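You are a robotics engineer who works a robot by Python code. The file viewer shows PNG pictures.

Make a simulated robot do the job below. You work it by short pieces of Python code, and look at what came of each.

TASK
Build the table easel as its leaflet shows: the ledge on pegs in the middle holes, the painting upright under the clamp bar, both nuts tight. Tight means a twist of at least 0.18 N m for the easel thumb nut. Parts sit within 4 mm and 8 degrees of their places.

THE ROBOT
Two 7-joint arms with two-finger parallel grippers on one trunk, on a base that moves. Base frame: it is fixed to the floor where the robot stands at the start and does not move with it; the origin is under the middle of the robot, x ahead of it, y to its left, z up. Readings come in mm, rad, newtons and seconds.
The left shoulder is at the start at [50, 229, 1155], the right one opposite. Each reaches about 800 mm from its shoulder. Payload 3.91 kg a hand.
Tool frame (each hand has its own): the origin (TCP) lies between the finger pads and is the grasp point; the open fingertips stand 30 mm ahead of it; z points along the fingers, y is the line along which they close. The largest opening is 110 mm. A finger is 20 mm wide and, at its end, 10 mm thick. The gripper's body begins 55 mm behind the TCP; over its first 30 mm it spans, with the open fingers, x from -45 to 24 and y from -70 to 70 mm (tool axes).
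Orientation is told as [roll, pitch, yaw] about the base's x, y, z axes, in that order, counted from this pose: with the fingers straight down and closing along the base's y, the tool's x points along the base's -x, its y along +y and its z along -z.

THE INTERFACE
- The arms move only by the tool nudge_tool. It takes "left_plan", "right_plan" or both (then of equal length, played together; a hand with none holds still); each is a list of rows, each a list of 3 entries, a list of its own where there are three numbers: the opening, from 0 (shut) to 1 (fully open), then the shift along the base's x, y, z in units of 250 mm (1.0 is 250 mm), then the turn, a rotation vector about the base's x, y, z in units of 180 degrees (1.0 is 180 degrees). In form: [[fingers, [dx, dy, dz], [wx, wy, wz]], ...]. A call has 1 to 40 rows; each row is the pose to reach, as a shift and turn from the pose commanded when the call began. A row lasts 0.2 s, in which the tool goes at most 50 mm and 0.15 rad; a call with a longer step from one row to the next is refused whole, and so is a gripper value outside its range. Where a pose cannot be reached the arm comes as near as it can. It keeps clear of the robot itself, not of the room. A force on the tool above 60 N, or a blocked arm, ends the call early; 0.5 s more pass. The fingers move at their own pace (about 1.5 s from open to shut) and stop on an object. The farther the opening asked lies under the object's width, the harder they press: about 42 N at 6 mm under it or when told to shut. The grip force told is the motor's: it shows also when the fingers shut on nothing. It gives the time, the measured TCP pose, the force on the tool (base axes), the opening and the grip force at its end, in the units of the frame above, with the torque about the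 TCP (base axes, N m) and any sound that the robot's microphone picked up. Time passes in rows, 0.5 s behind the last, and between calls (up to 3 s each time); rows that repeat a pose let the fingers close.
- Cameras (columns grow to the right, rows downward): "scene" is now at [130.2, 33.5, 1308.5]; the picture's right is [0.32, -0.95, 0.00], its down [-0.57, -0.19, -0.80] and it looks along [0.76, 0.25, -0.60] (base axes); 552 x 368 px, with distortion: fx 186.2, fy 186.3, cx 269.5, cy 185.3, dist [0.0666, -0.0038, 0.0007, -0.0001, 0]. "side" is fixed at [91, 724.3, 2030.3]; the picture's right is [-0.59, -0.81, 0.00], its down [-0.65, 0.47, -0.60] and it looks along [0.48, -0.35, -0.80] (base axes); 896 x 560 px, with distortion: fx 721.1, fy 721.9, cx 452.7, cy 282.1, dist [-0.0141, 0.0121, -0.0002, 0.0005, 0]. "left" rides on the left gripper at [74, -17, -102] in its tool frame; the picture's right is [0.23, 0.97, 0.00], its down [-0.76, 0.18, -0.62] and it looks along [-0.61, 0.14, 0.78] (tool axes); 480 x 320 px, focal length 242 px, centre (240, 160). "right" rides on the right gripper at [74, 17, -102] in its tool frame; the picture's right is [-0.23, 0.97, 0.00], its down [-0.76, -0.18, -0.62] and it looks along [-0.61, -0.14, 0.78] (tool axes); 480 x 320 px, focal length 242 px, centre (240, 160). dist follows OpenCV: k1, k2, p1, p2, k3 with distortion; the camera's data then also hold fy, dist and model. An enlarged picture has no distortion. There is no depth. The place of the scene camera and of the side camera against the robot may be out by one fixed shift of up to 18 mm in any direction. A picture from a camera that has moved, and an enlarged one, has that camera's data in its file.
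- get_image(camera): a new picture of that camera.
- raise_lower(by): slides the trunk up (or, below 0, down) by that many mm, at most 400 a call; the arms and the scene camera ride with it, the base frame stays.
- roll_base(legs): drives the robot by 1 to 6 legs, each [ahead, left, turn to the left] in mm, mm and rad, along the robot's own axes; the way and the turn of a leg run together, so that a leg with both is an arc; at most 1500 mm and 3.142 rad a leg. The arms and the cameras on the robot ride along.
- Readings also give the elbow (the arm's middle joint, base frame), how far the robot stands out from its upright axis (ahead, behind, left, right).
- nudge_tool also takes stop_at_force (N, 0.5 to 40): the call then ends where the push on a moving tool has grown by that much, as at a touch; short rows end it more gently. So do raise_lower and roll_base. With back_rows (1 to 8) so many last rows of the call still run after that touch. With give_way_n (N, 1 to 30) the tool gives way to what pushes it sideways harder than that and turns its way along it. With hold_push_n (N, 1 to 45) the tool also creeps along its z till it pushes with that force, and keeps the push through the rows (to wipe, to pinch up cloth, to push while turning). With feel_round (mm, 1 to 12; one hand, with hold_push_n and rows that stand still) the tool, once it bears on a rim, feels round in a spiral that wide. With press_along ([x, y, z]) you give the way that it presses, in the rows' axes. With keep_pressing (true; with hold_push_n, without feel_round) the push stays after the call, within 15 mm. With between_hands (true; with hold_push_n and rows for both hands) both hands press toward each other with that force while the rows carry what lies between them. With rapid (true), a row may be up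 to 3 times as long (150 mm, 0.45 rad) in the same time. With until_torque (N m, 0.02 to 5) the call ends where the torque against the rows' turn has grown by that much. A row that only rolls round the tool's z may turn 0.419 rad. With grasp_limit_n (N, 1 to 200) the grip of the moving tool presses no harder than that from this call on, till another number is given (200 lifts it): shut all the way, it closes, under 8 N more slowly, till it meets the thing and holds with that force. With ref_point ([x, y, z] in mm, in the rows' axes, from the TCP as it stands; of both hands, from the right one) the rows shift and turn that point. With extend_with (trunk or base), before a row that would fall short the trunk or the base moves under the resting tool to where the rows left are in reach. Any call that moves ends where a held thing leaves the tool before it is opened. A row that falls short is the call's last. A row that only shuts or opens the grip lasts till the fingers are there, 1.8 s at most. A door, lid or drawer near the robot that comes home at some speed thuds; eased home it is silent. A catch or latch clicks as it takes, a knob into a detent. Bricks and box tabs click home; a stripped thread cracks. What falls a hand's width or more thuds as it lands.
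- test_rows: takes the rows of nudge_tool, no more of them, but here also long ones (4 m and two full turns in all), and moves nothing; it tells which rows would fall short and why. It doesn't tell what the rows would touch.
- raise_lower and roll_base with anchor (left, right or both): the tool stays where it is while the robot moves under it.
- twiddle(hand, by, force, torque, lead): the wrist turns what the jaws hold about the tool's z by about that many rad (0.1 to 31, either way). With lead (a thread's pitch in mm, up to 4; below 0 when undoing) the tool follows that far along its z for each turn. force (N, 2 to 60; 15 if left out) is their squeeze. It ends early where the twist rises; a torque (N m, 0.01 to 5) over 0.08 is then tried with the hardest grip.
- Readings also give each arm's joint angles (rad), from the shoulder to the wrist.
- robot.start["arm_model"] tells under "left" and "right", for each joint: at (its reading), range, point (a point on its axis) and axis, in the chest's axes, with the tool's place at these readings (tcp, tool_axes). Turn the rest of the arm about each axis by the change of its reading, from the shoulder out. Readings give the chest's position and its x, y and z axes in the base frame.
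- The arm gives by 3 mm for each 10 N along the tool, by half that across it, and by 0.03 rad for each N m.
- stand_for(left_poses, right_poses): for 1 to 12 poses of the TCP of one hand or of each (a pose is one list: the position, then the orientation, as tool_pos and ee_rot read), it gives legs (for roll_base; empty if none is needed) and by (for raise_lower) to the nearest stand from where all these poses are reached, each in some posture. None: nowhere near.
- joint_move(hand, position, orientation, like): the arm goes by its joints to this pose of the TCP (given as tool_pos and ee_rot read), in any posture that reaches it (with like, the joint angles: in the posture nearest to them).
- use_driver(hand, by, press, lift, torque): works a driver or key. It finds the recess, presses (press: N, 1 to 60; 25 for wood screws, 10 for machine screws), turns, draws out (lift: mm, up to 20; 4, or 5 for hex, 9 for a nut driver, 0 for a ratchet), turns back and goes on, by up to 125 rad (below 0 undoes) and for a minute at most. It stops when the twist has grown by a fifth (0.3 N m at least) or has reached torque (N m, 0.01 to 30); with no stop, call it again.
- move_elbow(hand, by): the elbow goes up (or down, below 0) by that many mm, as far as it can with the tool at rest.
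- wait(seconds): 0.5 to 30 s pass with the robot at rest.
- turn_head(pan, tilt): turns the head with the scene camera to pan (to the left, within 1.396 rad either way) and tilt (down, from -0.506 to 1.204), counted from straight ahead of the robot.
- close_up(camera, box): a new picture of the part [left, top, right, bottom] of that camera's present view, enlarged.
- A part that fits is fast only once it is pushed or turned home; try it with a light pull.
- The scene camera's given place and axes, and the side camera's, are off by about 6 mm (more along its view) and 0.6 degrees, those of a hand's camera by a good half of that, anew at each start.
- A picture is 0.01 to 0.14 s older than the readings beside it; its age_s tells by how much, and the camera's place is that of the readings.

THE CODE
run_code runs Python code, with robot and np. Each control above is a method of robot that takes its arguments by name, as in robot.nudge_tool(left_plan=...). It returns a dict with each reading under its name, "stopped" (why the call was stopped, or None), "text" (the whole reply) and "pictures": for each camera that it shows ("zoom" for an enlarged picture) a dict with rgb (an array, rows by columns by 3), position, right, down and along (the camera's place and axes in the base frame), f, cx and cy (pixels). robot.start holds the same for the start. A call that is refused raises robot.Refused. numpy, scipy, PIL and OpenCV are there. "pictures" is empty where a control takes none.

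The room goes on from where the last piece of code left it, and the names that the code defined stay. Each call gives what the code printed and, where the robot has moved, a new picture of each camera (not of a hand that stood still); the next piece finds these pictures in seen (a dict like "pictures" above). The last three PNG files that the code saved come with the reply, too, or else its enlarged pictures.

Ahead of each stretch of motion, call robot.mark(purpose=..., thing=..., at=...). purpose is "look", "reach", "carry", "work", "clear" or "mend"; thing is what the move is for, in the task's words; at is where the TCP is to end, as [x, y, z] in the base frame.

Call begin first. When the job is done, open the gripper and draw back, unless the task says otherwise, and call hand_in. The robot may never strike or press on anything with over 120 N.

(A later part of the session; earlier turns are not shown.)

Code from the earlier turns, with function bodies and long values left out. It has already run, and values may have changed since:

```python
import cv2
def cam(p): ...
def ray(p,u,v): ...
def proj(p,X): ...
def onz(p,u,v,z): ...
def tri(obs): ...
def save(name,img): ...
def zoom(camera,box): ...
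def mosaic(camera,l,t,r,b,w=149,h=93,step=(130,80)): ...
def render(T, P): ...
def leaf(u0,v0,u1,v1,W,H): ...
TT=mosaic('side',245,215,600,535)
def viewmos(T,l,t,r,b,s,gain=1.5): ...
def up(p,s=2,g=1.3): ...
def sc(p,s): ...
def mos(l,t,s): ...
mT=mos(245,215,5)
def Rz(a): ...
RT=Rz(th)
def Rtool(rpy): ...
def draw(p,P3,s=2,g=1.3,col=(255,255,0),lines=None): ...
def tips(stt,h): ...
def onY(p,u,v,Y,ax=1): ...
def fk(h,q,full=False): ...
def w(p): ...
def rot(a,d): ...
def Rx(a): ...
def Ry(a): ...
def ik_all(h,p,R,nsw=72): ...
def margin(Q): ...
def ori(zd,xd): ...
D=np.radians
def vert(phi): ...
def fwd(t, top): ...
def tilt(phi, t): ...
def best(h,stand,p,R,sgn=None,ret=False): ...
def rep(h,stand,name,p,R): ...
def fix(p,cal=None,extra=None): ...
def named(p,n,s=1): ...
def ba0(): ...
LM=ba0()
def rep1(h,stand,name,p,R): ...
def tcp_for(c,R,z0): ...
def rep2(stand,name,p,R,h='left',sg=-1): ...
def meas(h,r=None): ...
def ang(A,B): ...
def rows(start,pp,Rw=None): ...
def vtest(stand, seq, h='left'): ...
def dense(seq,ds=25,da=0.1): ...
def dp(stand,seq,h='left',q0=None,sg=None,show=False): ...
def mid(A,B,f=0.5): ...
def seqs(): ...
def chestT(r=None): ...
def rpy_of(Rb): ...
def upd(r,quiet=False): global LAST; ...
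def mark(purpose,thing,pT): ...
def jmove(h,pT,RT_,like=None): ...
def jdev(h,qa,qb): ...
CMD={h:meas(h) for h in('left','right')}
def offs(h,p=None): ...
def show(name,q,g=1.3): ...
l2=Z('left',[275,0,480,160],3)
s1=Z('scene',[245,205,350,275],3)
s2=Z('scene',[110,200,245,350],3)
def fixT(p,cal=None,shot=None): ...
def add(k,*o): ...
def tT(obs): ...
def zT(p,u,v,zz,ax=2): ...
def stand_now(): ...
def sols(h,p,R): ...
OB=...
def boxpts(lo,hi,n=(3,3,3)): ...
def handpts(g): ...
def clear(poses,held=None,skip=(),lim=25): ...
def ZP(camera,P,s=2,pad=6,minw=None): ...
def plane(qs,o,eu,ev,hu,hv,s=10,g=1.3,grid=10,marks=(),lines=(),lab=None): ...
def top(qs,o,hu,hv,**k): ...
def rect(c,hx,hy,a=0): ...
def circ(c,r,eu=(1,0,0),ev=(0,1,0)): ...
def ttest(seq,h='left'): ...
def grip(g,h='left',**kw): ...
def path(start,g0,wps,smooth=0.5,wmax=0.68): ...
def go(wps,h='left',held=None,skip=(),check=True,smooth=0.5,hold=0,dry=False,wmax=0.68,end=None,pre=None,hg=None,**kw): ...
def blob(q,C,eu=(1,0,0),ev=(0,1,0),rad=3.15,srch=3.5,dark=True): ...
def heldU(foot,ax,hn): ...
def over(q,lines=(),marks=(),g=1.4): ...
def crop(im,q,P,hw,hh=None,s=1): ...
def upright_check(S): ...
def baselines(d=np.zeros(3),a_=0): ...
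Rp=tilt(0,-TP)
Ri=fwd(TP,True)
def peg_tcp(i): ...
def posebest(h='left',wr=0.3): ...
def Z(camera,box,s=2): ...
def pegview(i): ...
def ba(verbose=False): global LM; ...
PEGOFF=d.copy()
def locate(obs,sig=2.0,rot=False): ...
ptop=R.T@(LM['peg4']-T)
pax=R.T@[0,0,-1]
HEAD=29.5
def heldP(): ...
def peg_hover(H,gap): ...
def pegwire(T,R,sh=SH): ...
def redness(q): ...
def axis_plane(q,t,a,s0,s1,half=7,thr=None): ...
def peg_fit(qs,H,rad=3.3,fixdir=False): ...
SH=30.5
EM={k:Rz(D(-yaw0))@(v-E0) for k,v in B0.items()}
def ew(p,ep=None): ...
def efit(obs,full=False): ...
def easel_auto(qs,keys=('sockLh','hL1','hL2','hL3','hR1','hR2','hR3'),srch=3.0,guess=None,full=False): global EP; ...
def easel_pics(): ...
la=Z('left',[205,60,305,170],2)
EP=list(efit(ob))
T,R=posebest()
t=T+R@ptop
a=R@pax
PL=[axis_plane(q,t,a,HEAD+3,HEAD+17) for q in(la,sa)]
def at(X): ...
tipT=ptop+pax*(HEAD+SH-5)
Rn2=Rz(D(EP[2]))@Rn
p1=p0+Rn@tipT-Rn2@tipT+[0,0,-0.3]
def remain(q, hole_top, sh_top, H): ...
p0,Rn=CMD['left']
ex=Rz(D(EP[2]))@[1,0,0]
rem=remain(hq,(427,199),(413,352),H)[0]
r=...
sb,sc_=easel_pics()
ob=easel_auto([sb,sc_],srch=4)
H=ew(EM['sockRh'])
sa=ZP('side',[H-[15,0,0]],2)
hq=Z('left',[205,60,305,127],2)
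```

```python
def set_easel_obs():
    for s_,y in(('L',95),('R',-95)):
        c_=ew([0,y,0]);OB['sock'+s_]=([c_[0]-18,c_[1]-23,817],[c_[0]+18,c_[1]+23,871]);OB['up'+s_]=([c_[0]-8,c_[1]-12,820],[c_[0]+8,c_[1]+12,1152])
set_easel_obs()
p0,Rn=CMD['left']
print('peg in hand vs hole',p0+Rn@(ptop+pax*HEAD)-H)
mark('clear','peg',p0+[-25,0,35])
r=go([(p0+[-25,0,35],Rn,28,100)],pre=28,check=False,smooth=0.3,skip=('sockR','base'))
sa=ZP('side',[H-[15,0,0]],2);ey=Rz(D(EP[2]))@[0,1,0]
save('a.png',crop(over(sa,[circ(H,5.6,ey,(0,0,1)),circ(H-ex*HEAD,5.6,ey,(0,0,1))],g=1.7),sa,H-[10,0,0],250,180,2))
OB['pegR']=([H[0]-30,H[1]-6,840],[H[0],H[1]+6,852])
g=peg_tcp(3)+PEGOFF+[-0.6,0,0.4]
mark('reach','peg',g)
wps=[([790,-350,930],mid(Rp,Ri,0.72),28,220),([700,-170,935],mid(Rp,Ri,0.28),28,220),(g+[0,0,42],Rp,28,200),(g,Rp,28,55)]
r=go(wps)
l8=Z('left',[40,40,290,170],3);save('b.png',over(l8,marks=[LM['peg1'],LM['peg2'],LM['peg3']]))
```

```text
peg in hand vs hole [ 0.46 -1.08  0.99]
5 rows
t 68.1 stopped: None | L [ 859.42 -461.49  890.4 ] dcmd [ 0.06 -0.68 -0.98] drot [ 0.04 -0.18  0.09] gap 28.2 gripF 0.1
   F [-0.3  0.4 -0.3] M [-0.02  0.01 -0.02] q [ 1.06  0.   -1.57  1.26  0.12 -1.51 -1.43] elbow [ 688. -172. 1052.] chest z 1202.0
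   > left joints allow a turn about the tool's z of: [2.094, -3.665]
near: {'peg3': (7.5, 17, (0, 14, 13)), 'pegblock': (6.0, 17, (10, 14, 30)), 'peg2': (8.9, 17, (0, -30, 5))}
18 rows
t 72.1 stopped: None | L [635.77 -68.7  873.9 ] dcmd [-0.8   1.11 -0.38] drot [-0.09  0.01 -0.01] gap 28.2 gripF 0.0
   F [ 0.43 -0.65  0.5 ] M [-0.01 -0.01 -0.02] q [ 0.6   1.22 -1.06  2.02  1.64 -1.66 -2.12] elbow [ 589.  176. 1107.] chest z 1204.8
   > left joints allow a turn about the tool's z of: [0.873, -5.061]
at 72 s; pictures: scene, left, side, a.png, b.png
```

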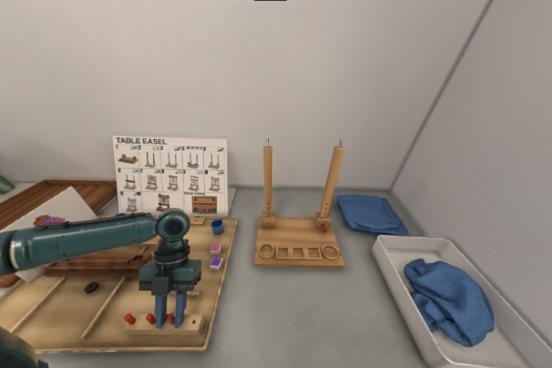

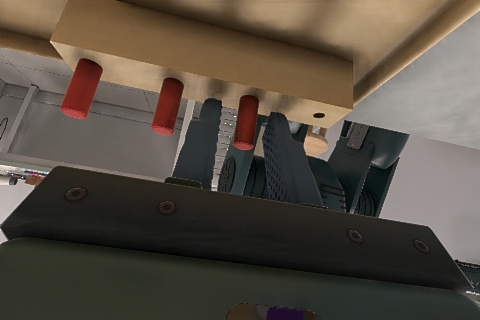

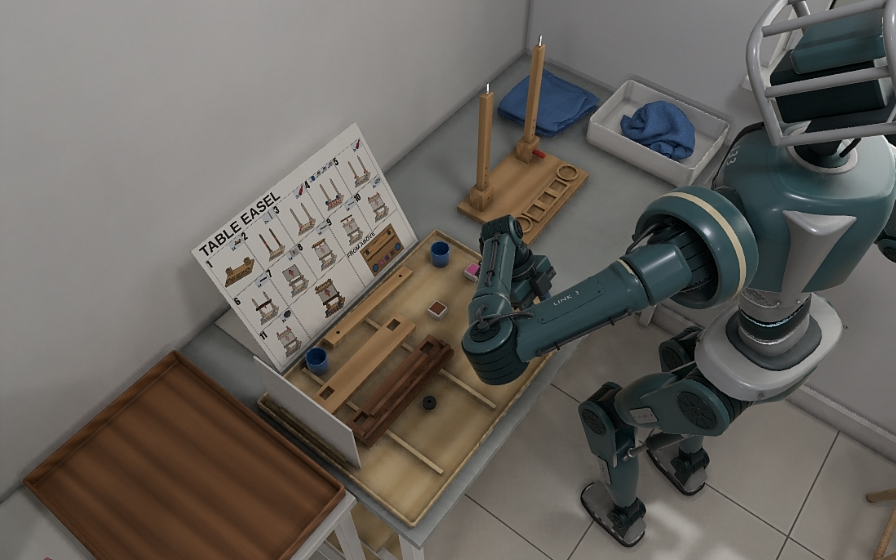

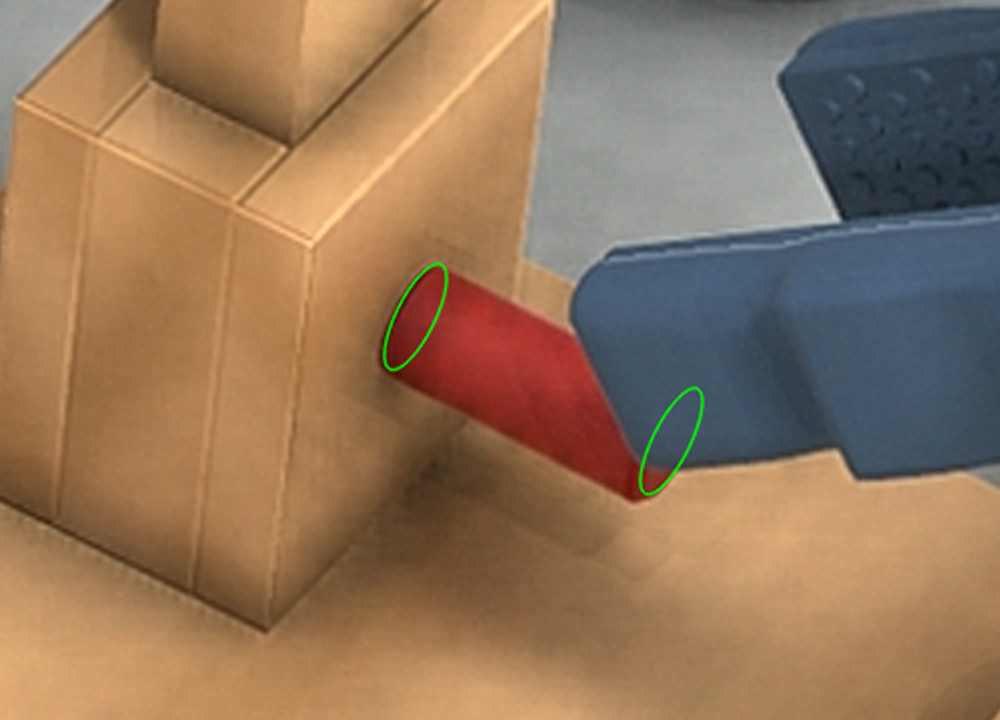

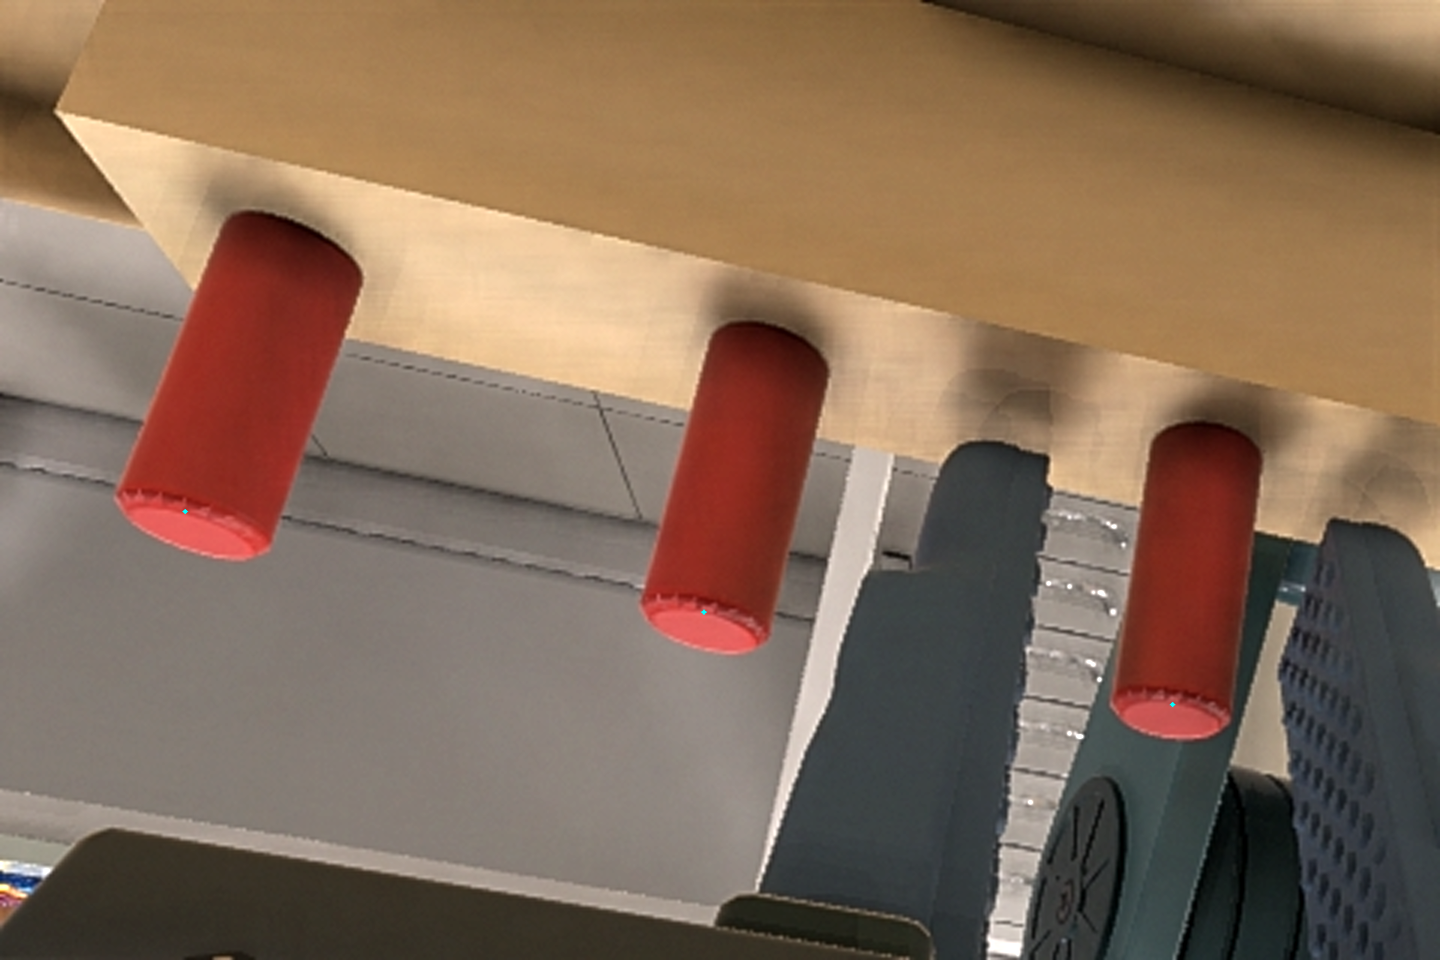

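```python
T,R=locate([(l8,194,533,LM['peg1']),(l8,706,631,LM['peg2']),(l8,1171,720,LM['peg3'])])
cur=R.T@(LM['peg3']-T);print(cur)
want=np.array([-6.0,0,9.0]);d=R@(cur-want);print(d)
r=go([(CMD['left'][0]+d,Rp,None,20)],check=False,smooth=0.2,end=0,skip=('peg3','pegblock'))
l9=Z('left',[40,40,290,170],3);show('a.png',l9,1.4)
```

```text
locate [ 1.74  0.34 -1.15] res mm [-0.02 -0.1   0.07 -0.03 -0.04  0.13]
[-5.48  1.12  9.85]
[-0.07 -1.12 -0.99]
near: {'peg2': (9.3, 0, (0, -30, 5))}
3 rows
t 73.2 stopped: None | L [637.01 -70.84 872.8 ] dcmd [ 0.51  0.09 -0.49] drot [-0.09  0.01 -0.01] gap 10.1 gripF 42.1
   F [-0.15  0.56  0.1 ] M [ 0.02 -0.01  0.01] q [ 0.6   1.21 -1.06  2.02  1.64 -1.66 -2.12] elbow [ 588.  175. 1107.] chest z 1204.7
   > left joints allow a turn about the tool's z of: [0.873, -5.061]
at 73 s; pictures: scene, left, side, a.png
```

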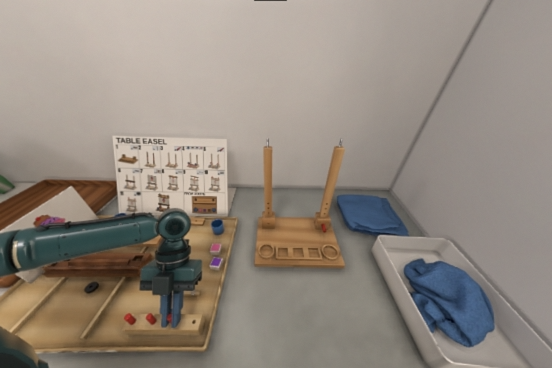

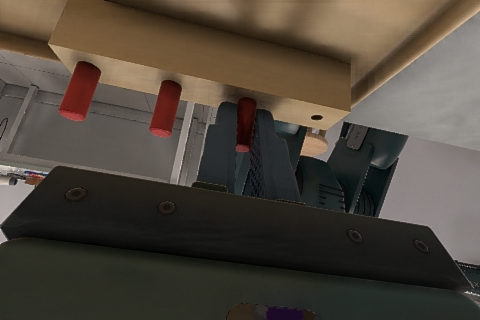

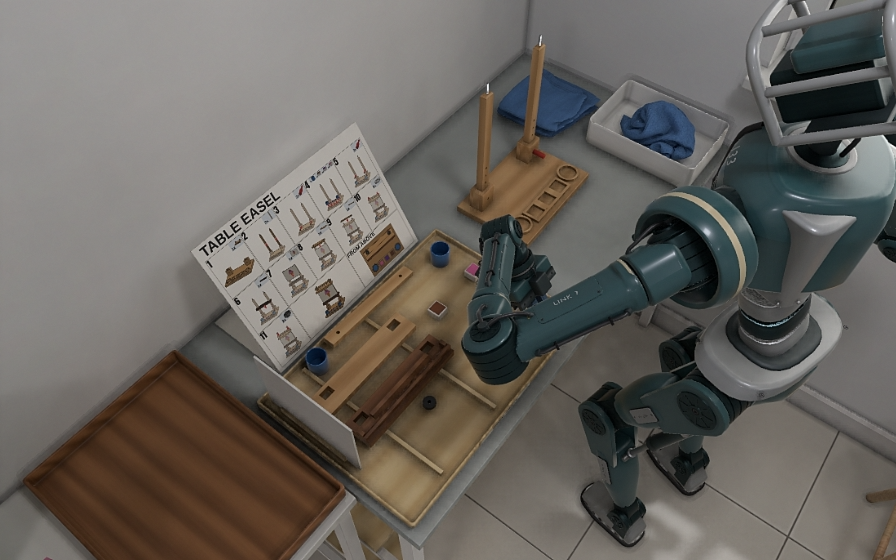

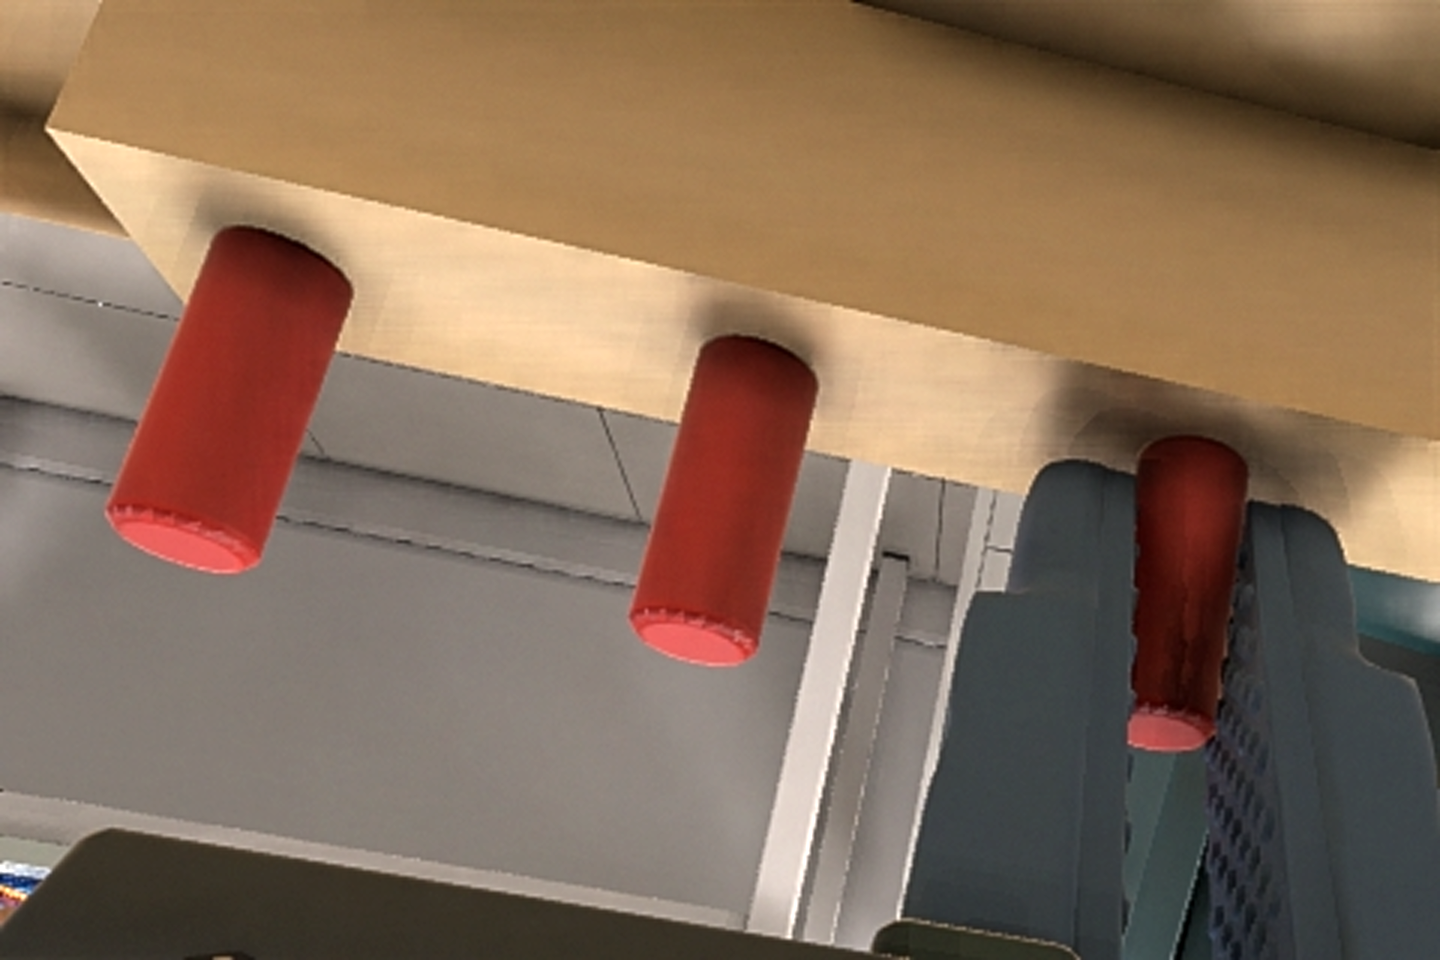

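```python
T,R=locate([(l9,185,546,LM['peg1']),(l9,695,644,LM['peg2']),(l9,1168,732,LM['peg3'])])
ptop=R.T@(LM['peg3']-T);ptop[1]=0;pax=R.T@[0,0,-1];pax[1]=0;print(ptop,pax)
def peg_carry(H,zoff,via,gap=4):
    global Rin,ex,ey
    Rin=Rz(D(EP[2]))@Ry(D(-0.3))@Ri;ex=Rz(D(EP[2]))@[1,0,0];ey=Rz(D(EP[2]))@[0,1,0]
    hov=H-ex*gap-Rin@(ptop+pax*(HEAD+SH))+zoff
    p0=CMD['left'][0].copy()
    wps=[(p0+[0,0,42],Rp,None,60)]+via+[(hov-ex*28+[0,8,22],Rin,None,170),(hov-ex*14,Rin,None,80),(hov,Rin,None,40)]
    mark('carry','peg',hov+ex*(gap+SH))
    return go(wps,held=heldP(),hg=11,skip=('table','tray','pegblock'),hold=2)
def peg_look(H,rad=3.3):
    la=Z('left',[205,30,305,160],3);sa=ZP('side',[H-[25,0,0]],2);T,R=posebest()
    save('a.png',np.hstack([cv2.resize(over(la,pegwire(T,R,SH)+[circ(H,rad,ey,(0,0,1))],g=1.5)[:,400:1040],(480,720)),crop(over(sa,pegwire(T,R,SH)+[circ(H,rad,ey,(0,0,1))],g=1.7),sa,H-[20,0,0],240,180,2)]))
    return la,sa
def peg_fit(qs,H,rad=3.3,s0=4,s1=23):
    T,R=posebest();t=T+R@ptop;a=R@pax;PL=[]
    for q in qs:
        uv,Ph,rr,e=blob(q,H,ey,(0,0,1),rad=rad,srch=3.0)
        n,o,wd=axis_plane(q,t,a,HEAD+s0,HEAD+s1)
        if q['name']=='side': Ph=H+(Ph-H)*0.5
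        o=o+(H-Ph);PL.append((n,o));print(q['name'],'hole off',Ph-H,round(rr,2),round(e,3),'width',round(wd,2))
    def at(X): 
        A=np.array([n[1:] for n,o in PL]);b=np.array([n@o-n[0]*X for n,o in PL]);return np.linalg.lstsq(A,b,rcond=None)[0]
    X1=t[0]+HEAD+s1;X0=t[0]+HEAD+s0;sl=(at(X1)-at(X0))/(X1-X0);Xm=(X0+X1)/2+4
    off=at(Xm)-(H+ex*(Xm-H[0]))[1:];print('slope deg (Y,z)',np.degrees(sl),'pred',np.degrees(a[1:]),'easel yaw',EP[2],'offset from hole axis',off)
    return off,sl
OB.pop('peg3')
H=ew(EM['sockLh'])
r=peg_carry(H,np.array([0,-0.3,0.9]),[([690,-120,935],mid(Rp,Ri,0.3),None,200),([770,-210,920],mid(Rp,Ri,0.72),None,200)])
print('meanF',RT.T@np.array(r['left_mean force']));F0=RT.T@np.array(r['left_mean force'])
la,sa=peg_look(H);off,sl=peg_fit([la,sa],H)
```

```text
locate [ 1.29  1.41 -1.55] res mm [-0.16 -0.11  0.41 -0.06 -0.26  0.18]
[-6.2   0.    8.61] [0.57 0.   0.82]
near: {'base': (5.1, 20, (-10, 6, 30)), 'sockL': (3.3, 21, 'held')}
24 rows
t 78.1 stopped: None | L [ 844.15 -271.85  855.5 ] dcmd [-0.86 -0.12 -0.9 ] drot [ 0.1   0.01 -0.18] gap 10.1 gripF 42.2
   F [-0.24 -0.45 -0.8 ] M [ 0.01 -0.    0.04] q [ 0.78  0.58 -1.42  1.83 -0.11 -1.48 -1.49] elbow [ 661.   20. 1014.] chest z 1204.3
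   > left joints allow a turn about the tool's z of: [2.443, -3.665]
meanF [ 0.04 -0.29  0.25]
left hole off [-0.    0.06  0.26] 3.3 0.041 width 5.76
side hole off [-0.01  0.47  0.5 ] 3.28 0.071 width 5.82
slope deg (Y,z) [ 1.09 -0.11] pred [1.34 0.3 ] easel yaw 1.4498907919061932 offset from hole axis [-0.31  0.28]
at 78 s; pictures: scene, left, side, a.png
```

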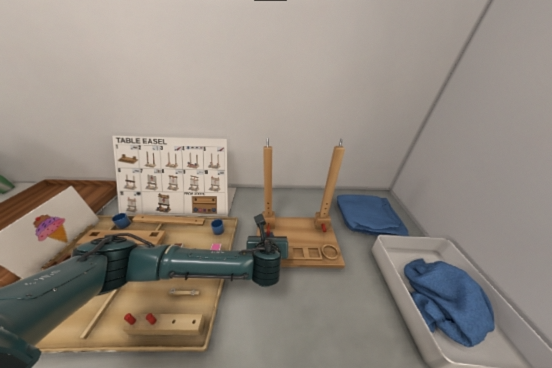

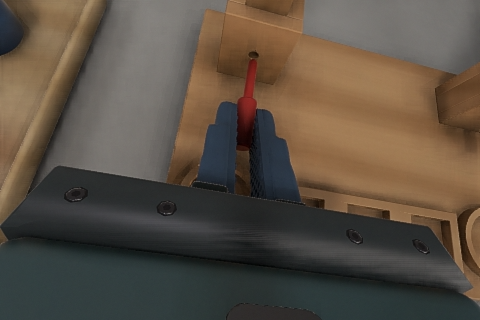

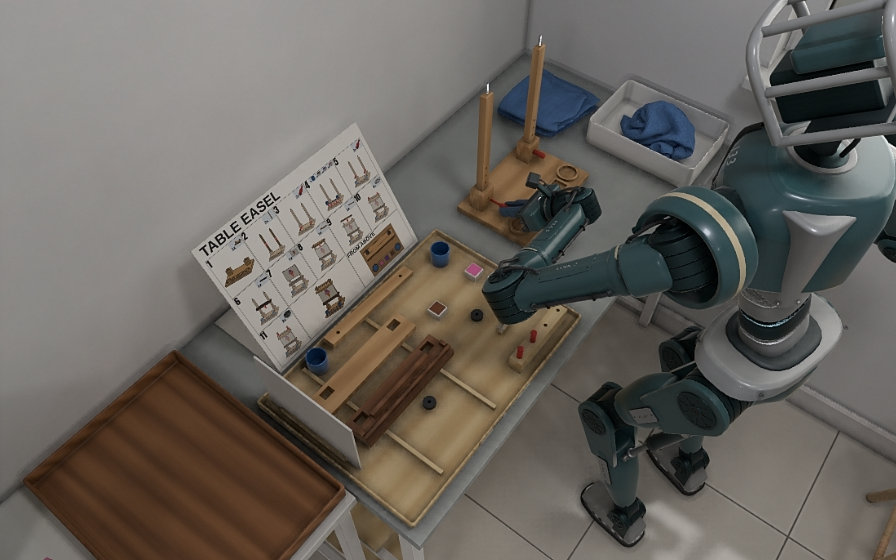

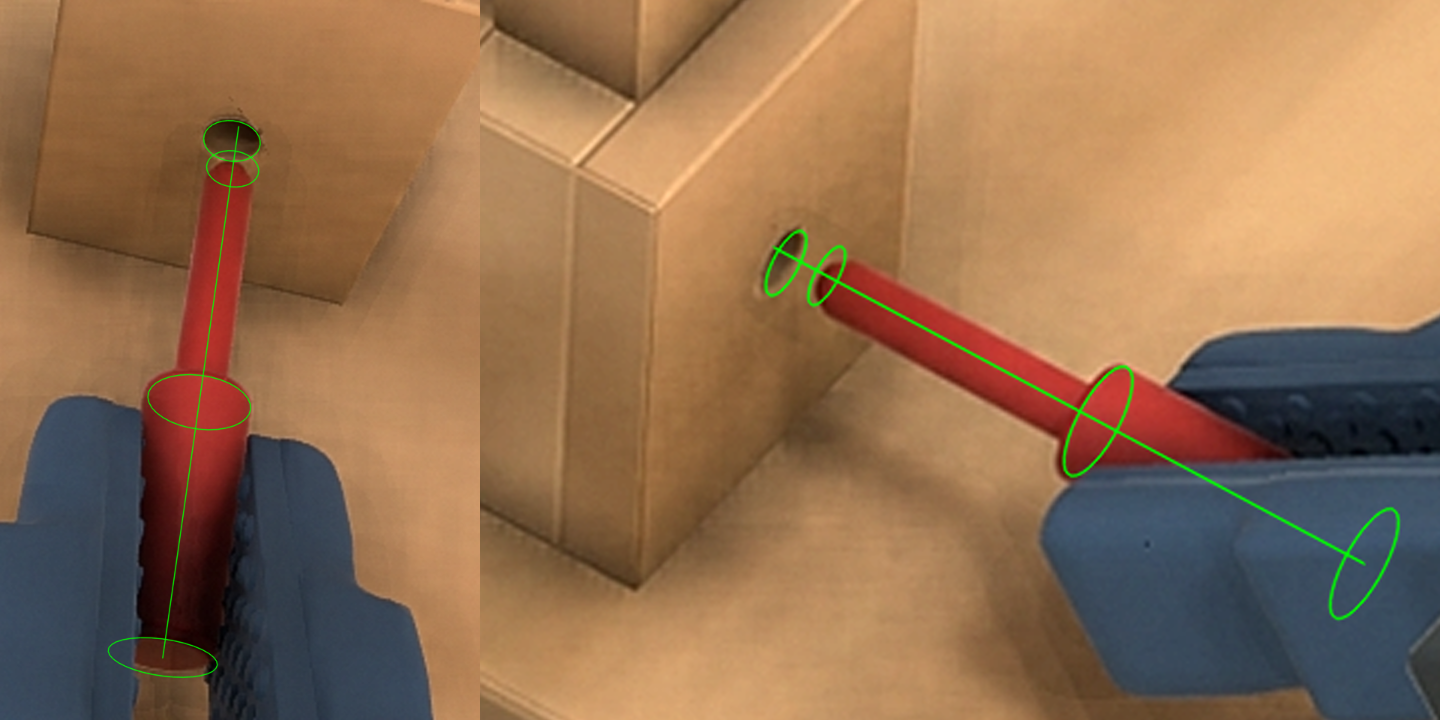

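```python
def peg_push(dist,corr=(0,0),v=16):
    p0,Rn=CMD['left'];c_=ey*corr[0]+np.array([0,0,corr[1]])
    r=go([(p0+ex*2.5+c_,Rn,None,12),(p0+ex*dist+c_,Rn,None,v)],skip=('sockR','sockL','upL','upR','base'),hg=11,check=False,smooth=0.2,hold=3)
    print('meanF',RT.T@np.array(r['left_mean force']),'free',F0)
    sb,sc_=easel_pics();easel_auto([sb,sc_],srch=4)
    hq=Z('left',[205,50,305,117],2);show('b.png',hq,1.5);return hq
hq=peg_push(20,(0.3,-0.4))
```

```text
11 rows
t 80.4 stopped: None | L [ 864.43 -272.74  855.3 ] dcmd [-0.57 -1.82 -0.7 ] drot [ 0.1   0.01 -0.18] gap 10.1 gripF 41.7
   F [0.28 0.23 0.3 ] M [-0.03  0.01  0.04] q [ 0.8   0.58 -1.41  1.77 -0.08 -1.43 -1.5 ] elbow [ 666.   17. 1020.] chest z 1204.3
   > left joints allow a turn about the tool's z of: [2.269, -3.665]
meanF [-0.13 -0.03  0.04] free [ 0.04 -0.29  0.25]
skip side sockLh 3.38 0.17
[('side', 'hL1'), ('side', 'hL2'), ('side', 'hL3'), ('side', 'hR1'), ('side', 'hR2'), ('side', 'hR3'), ('scene', 'sockLh'), ('scene', 'hL1'), ('scene', 'hL2'), ('scene', 'hL3'), ('scene', 'hR1'), ('scene', 'hR2'), ('scene', 'hR3')]
easel [ 932.32 -364.3     1.43] res [ 0.2 -0.1  0.2 -0.1  0.3 -0.2  0.2 -0.   0.3 -0.1  0.3 -0.2 -0.2  0.2 -0.2 -0.2 -0.2 -0.3 -0.2 -0.3 -0.1 -0.2 -0.1 -0.2 -0.1 -0.2]
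at 80 s; pictures: scene, left, side, b.png
```

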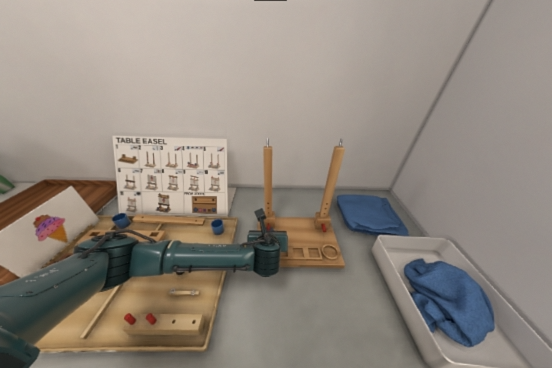

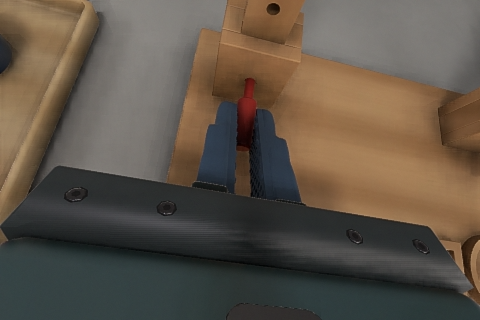

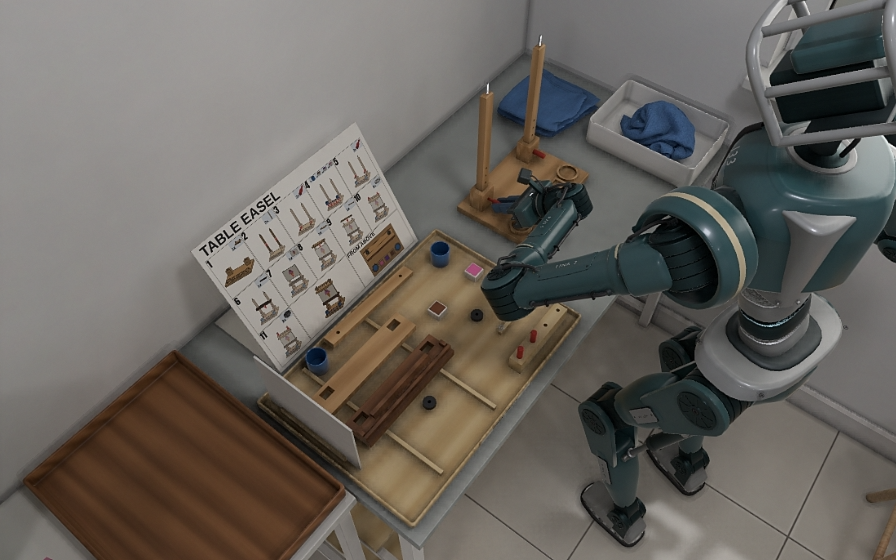

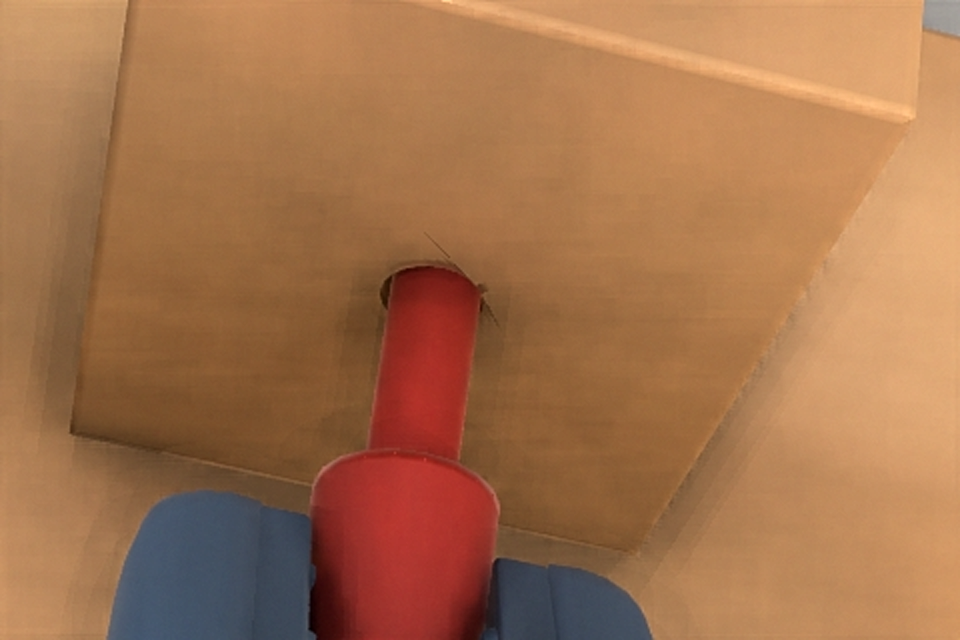

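```python
rem,e_=remain(hq,(435,265),(413,449),H);print(rem,e_)
mark('work','peg',CMD['left'][0]+ex*rem)
hq=peg_push(rem+0.8,(0.2,0))
sa=ZP('side',[H-[15,0,0]],2)
save('a.png',crop(over(sa,[circ(H,5.6,ey,(0,0,1))],g=1.7),sa,H-[10,0,0],200,140,2))
```

```text
14.727743961638339 0.31514808009671924
10 rows
t 82.5 stopped: None | L [ 879.86 -269.6   855.4 ] dcmd [-0.66  0.73 -0.6 ] drot [ 0.09  0.24 -0.3 ] gap 10.1 gripF 42.2
   F [-1.72 -0.53 -1.  ] M [-0.01  0.07  0.  ] q [ 0.81  0.58 -1.4   1.73 -0.07 -1.39 -1.52] elbow [ 668.   14. 1020.] chest z 1204.3
   > left joints allow a turn about the tool's z of: [2.269, -3.665]
meanF [-1.55 -0.01 -0.02] free [ 0.04 -0.29  0.25]
skip side sockLh 3.27 0.31
skip scene sockLh 2.91 0.29
[('side', 'hL1'), ('side', 'hL2'), ('side', 'hL3'), ('side', 'hR1'), ('side', 'hR2'), ('side', 'hR3'), ('scene', 'hL1'), ('scene', 'hL2'), ('scene', 'hL3'), ('scene', 'hR1'), ('scene', 'hR2'), ('scene', 'hR3')]
easel [ 932.28 -364.22    1.42] res [ 0.3 -0.1  0.4 -0.2  0.4 -0.2  0.2  0.   0.3 -0.   0.3 -0.1 -0.2 -0.2 -0.1 -0.2 -0.2 -0.3 -0.3 -0.1 -0.2 -0.2 -0.2 -0.2]
at 83 s; pictures: scene, left, side, b.png, a.png
```

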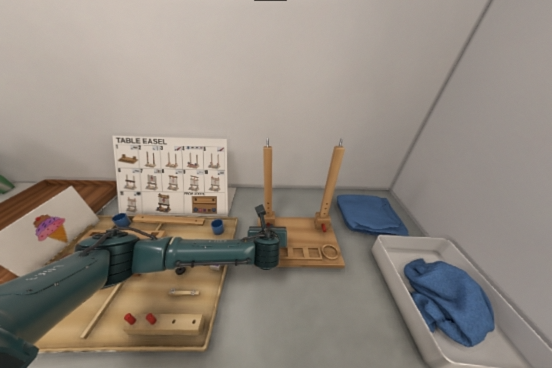

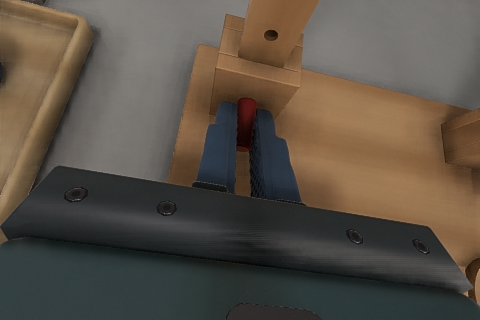

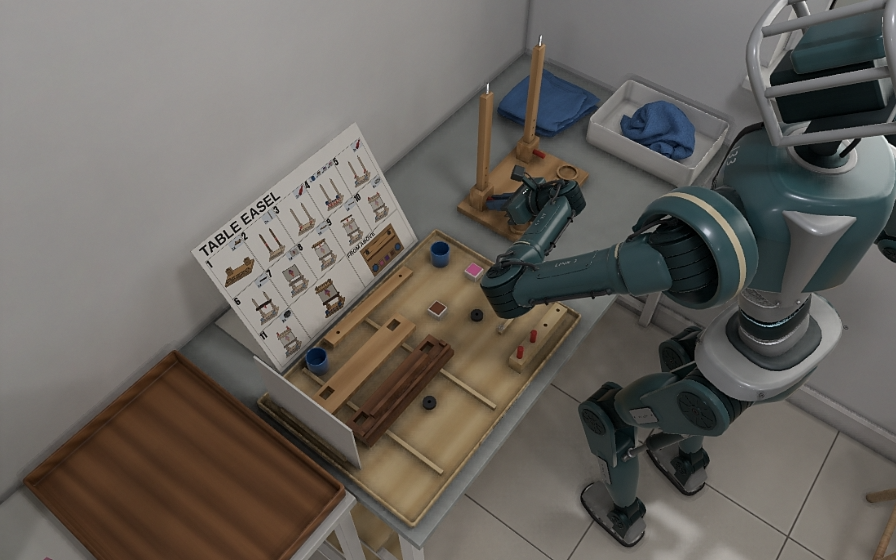

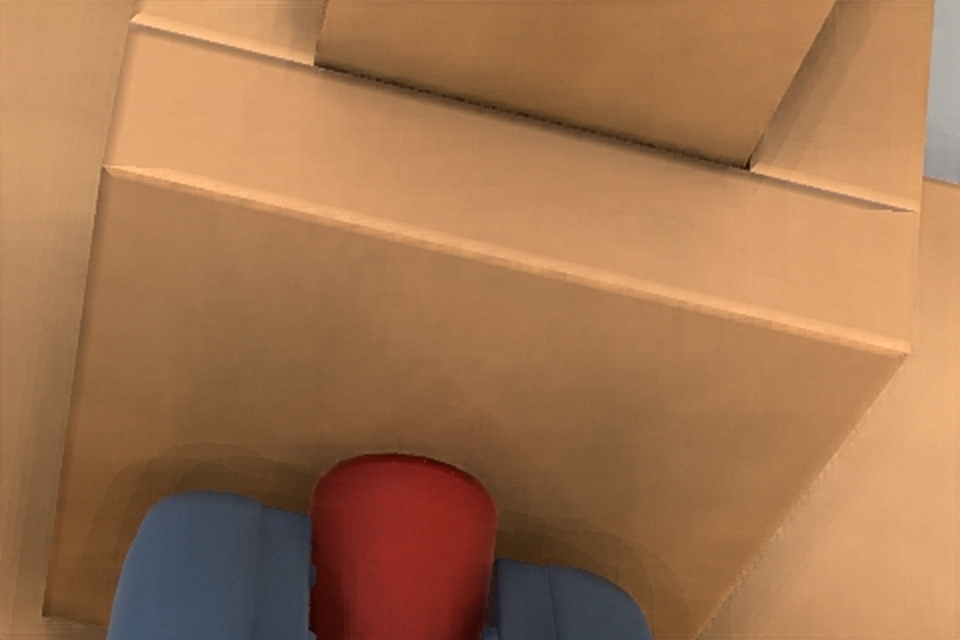

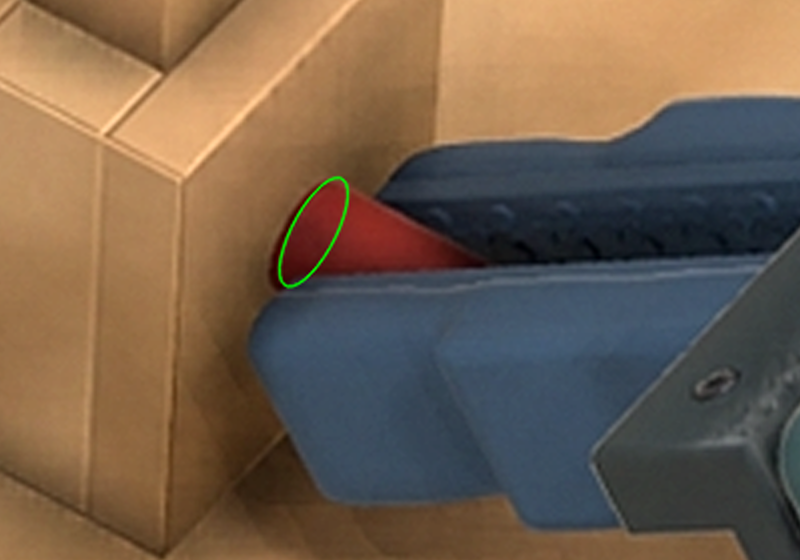

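```python
for k in('pink','purple','brown','cupL','cupR','nutL','nutR','wL','wR','topL','topR'): print(k,LM[k])
def paintfit(q,C,key):
    s=12;im=plane(q,C,[0,-1,0],[1,0,0],20,20,s=s,g=1,grid=0).astype(np.float32)
    c0=im[20*s-20:20*s+20,20*s-20:20*s+20].reshape(-1,3).mean(0)
    ch=lambda a:a/(a.sum(-1,keepdims=True)+1)
    dd=np.linalg.norm(ch(im)-ch(c0),axis=-1);m=(dd<{'brown':0.06,'pink':0.05,'purple':0.1}[key]).astype(np.uint8)
    m=cv2.morphologyEx(m,cv2.MORPH_OPEN,np.ones((25,25),np.uint8))
    n,lab=cv2.connectedComponents(m);m=(lab==lab[20*s,20*s]).astype(np.uint8)
    cnt=max(cv2.findContours(m,cv2.RETR_EXTERNAL,cv2.CHAIN_APPROX_NONE)[0],key=len)
    (cx,cy),(w_,h_),a=cv2.minAreaRect(cnt);a=(a+45)%90-45
    return np.array([C[0]+20-cy/s,C[1]+20-cx/s,C[2]]),-a,(w_/s,h_/s)
ims=[];PAN={}
for k in('pink','purple','brown'):
    o=[paintfit(q,LM[k],k) for q in (l2,s2)];print(k,o)
    PAN[k]=(np.mean([x[0] for x in o],0),np.mean([x[1] for x in o]))
    ims.append(np.vstack([top(q,LM[k],22,22,s=10,g=1.1,lines=[rect(PAN[k][0],14.5,14.5,PAN[k][1])]) for q in (l2,TT)]))
ims.append(np.vstack([top(q,LM['cupR'],22,22,s=10,g=1.1,lines=[circ(LM['cupR'],19.5)]) for q in (l2,TT)]))
save('a.png',np.hstack(ims))
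print('pan height',zT(mT,1152,334,812.6,0),zT(mT,1152,313,812.6,0))
print('pocket floor',zT(s1,985,722,830.6,0),zT(s1,985,703,830.6,0),'ring floor',zT(s1,325,655,840.4,0),zT(s1,325,632,840.4,0))
```

```text
pink [ 827.52 -104.14  823.39]
purple [ 778.92 -119.43  823.42]
brown [826.92  20.4  823.37]
cupL [928.32 259.87 847.39]
cupR [907.41 -89.83 847.44]
nutL [710.52 191.77 818.26]
nutR [757.32 -20.06 818.19]
wL [700.62 -25.12 815.96]
wR [697.46 -80.08 815.9 ]
topL [940.19 190.83 835.15]
topR [942.2    1.71 819.5 ]
pink [(array([ 827.6 , -104.1 ,  823.39]), -0.0, (24.0, 23.916666666666668)), (array([ 828.02, -103.35,  823.39]), -0.0, (23.833333333333332, 23.25))]
purple [(array([ 778.54, -119.41,  823.42]), -9.223921775817871, (24.2000732421875, 24.291468302408855)), (array([ 778.84, -118.77,  823.42]), -9.335000038146973, (23.815081278483074, 23.907447814941406))]
brown [(array([827.42,  19.99, 823.37]), -0.0, (23.333333333333332, 23.333333333333332)), (array([827.63,  20.9 , 823.37]), 0.9710235595703125, (22.635164896647137, 22.695892333984375))]
pan height [812.6  -89.77 807.82] [812.6  -89.04 823.28]
pocket floor [ 830.6  -398.13  819.74] [ 830.6  -397.39  826.12] ring floor [ 840.4  -263.62  820.93] [ 840.4  -263.75  828.67]
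at 83 s; pictures: a.png
```

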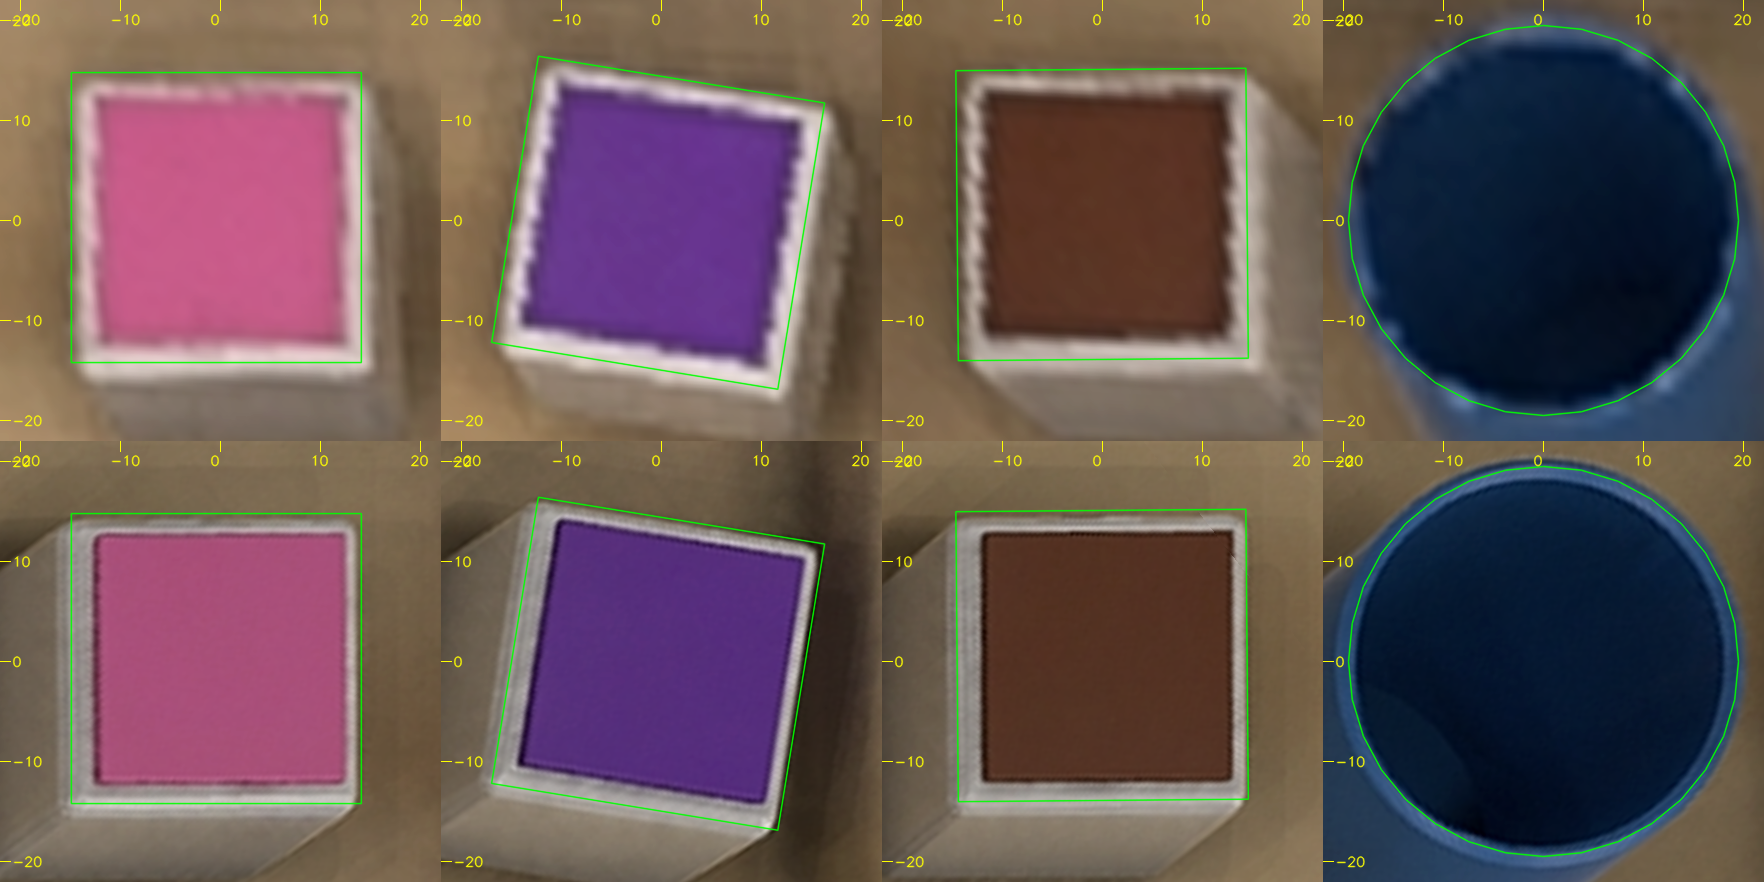

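```python
OB['pegL']=([H[0]-30,H[1]-6,840],[H[0],H[1]+6,852])
for k in PAN: 
    P=LM[k];hw=15 if k!='purple' else 17.2;OB[k]=([P[0]-hw,P[1]-hw,805],[P[0]+hw,P[1]+hw,823.4])
PAN={'pink':(np.array([827.6,-104.1,823.4]),0.),'purple':(np.array([778.7,-119.5,823.4]),-9.3),'brown':(np.array([827.3,20.1,823.4]),0.3)}
OB['tray']=([586,-143,800],[972,392,805])
p0,Rn=CMD['left']
mark('clear','peg',p0+[-25,0,35])
r=go([(p0+[-25,0,35],Rn,28,100)],pre=28,check=False,smooth=0.3,skip=('sockL','base','pegL'))
V=vert(90);g=PAN['pink'][0]+[0,0,21]
mark('reach','pink paint pan',g)
r=go([([835,-200,915],mid(Rn,V,0.55),38,200),(g+[0,0,45],V,38,200),(g+[0,0,20],V,38,80)])
q=ZP('left',[PAN['pink'][0]+[25,25,0],PAN['purple'][0]-[25,20,0]],3)
save('a.png',top(q,[803,-110,823.4],35,45,s=10,g=1.1,lines=[rect(PAN[k][0],12.5,12.5,PAN[k][1]) for k in('pink','purple')]))
for k in('pink','purple'): print(paintfit(q,PAN[k][0],k),PAN[k])
```

```text
5 rows
t 84.3 stopped: None | L [ 855.88 -268.54  891.1 ] dcmd [0.36 1.79 0.1 ] drot [ 0.09  0.24 -0.3 ] gap 28.3 gripF 0.1
   F [0.72 0.31 0.4 ] M [0.   0.01 0.01] q [ 0.83  0.61 -1.38  1.89 -0.04 -1.52 -1.55] elbow [ 669.   25. 1030.] chest z 1204.3
   > left joints allow a turn about the tool's z of: [2.269, -3.665]
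near: {'pink': (11.7, 17, (-10, -19, 30)), 'purple': (11.3, 17, (-10, -29, 30))}
18 rows
t 88.3 stopped: None | L [ 827.19 -103.08  863.8 ] dcmd [-0.41  1.02 -0.6 ] drot [-0.06 -0.23 -0.07] gap 38.1 gripF 0.1
   F [-0.33 -0.42  0.6 ] M [-0.02  0.04  0.  ] q [ 0.5   0.82 -0.58  1.74  0.94 -1.72 -0.76] elbow [ 611.  101. 1020.] chest z 1205.1
   > left joints allow a turn about the tool's z of: [2.269, -4.014]
(array([ 826.52, -104.02,  823.4 ]), -0.0, (24.833328247070312, 24.666661580403645)) (array([ 827.6, -104.1,  823.4]), 0.0)
(array([ 777.67, -119.44,  823.4 ]), -9.162346839904785, (25.118914286295574, 24.861490885416668)) (array([ 778.7, -119.5,  823.4]), -9.3)
at 88 s; pictures: scene, left, side, a.png
```

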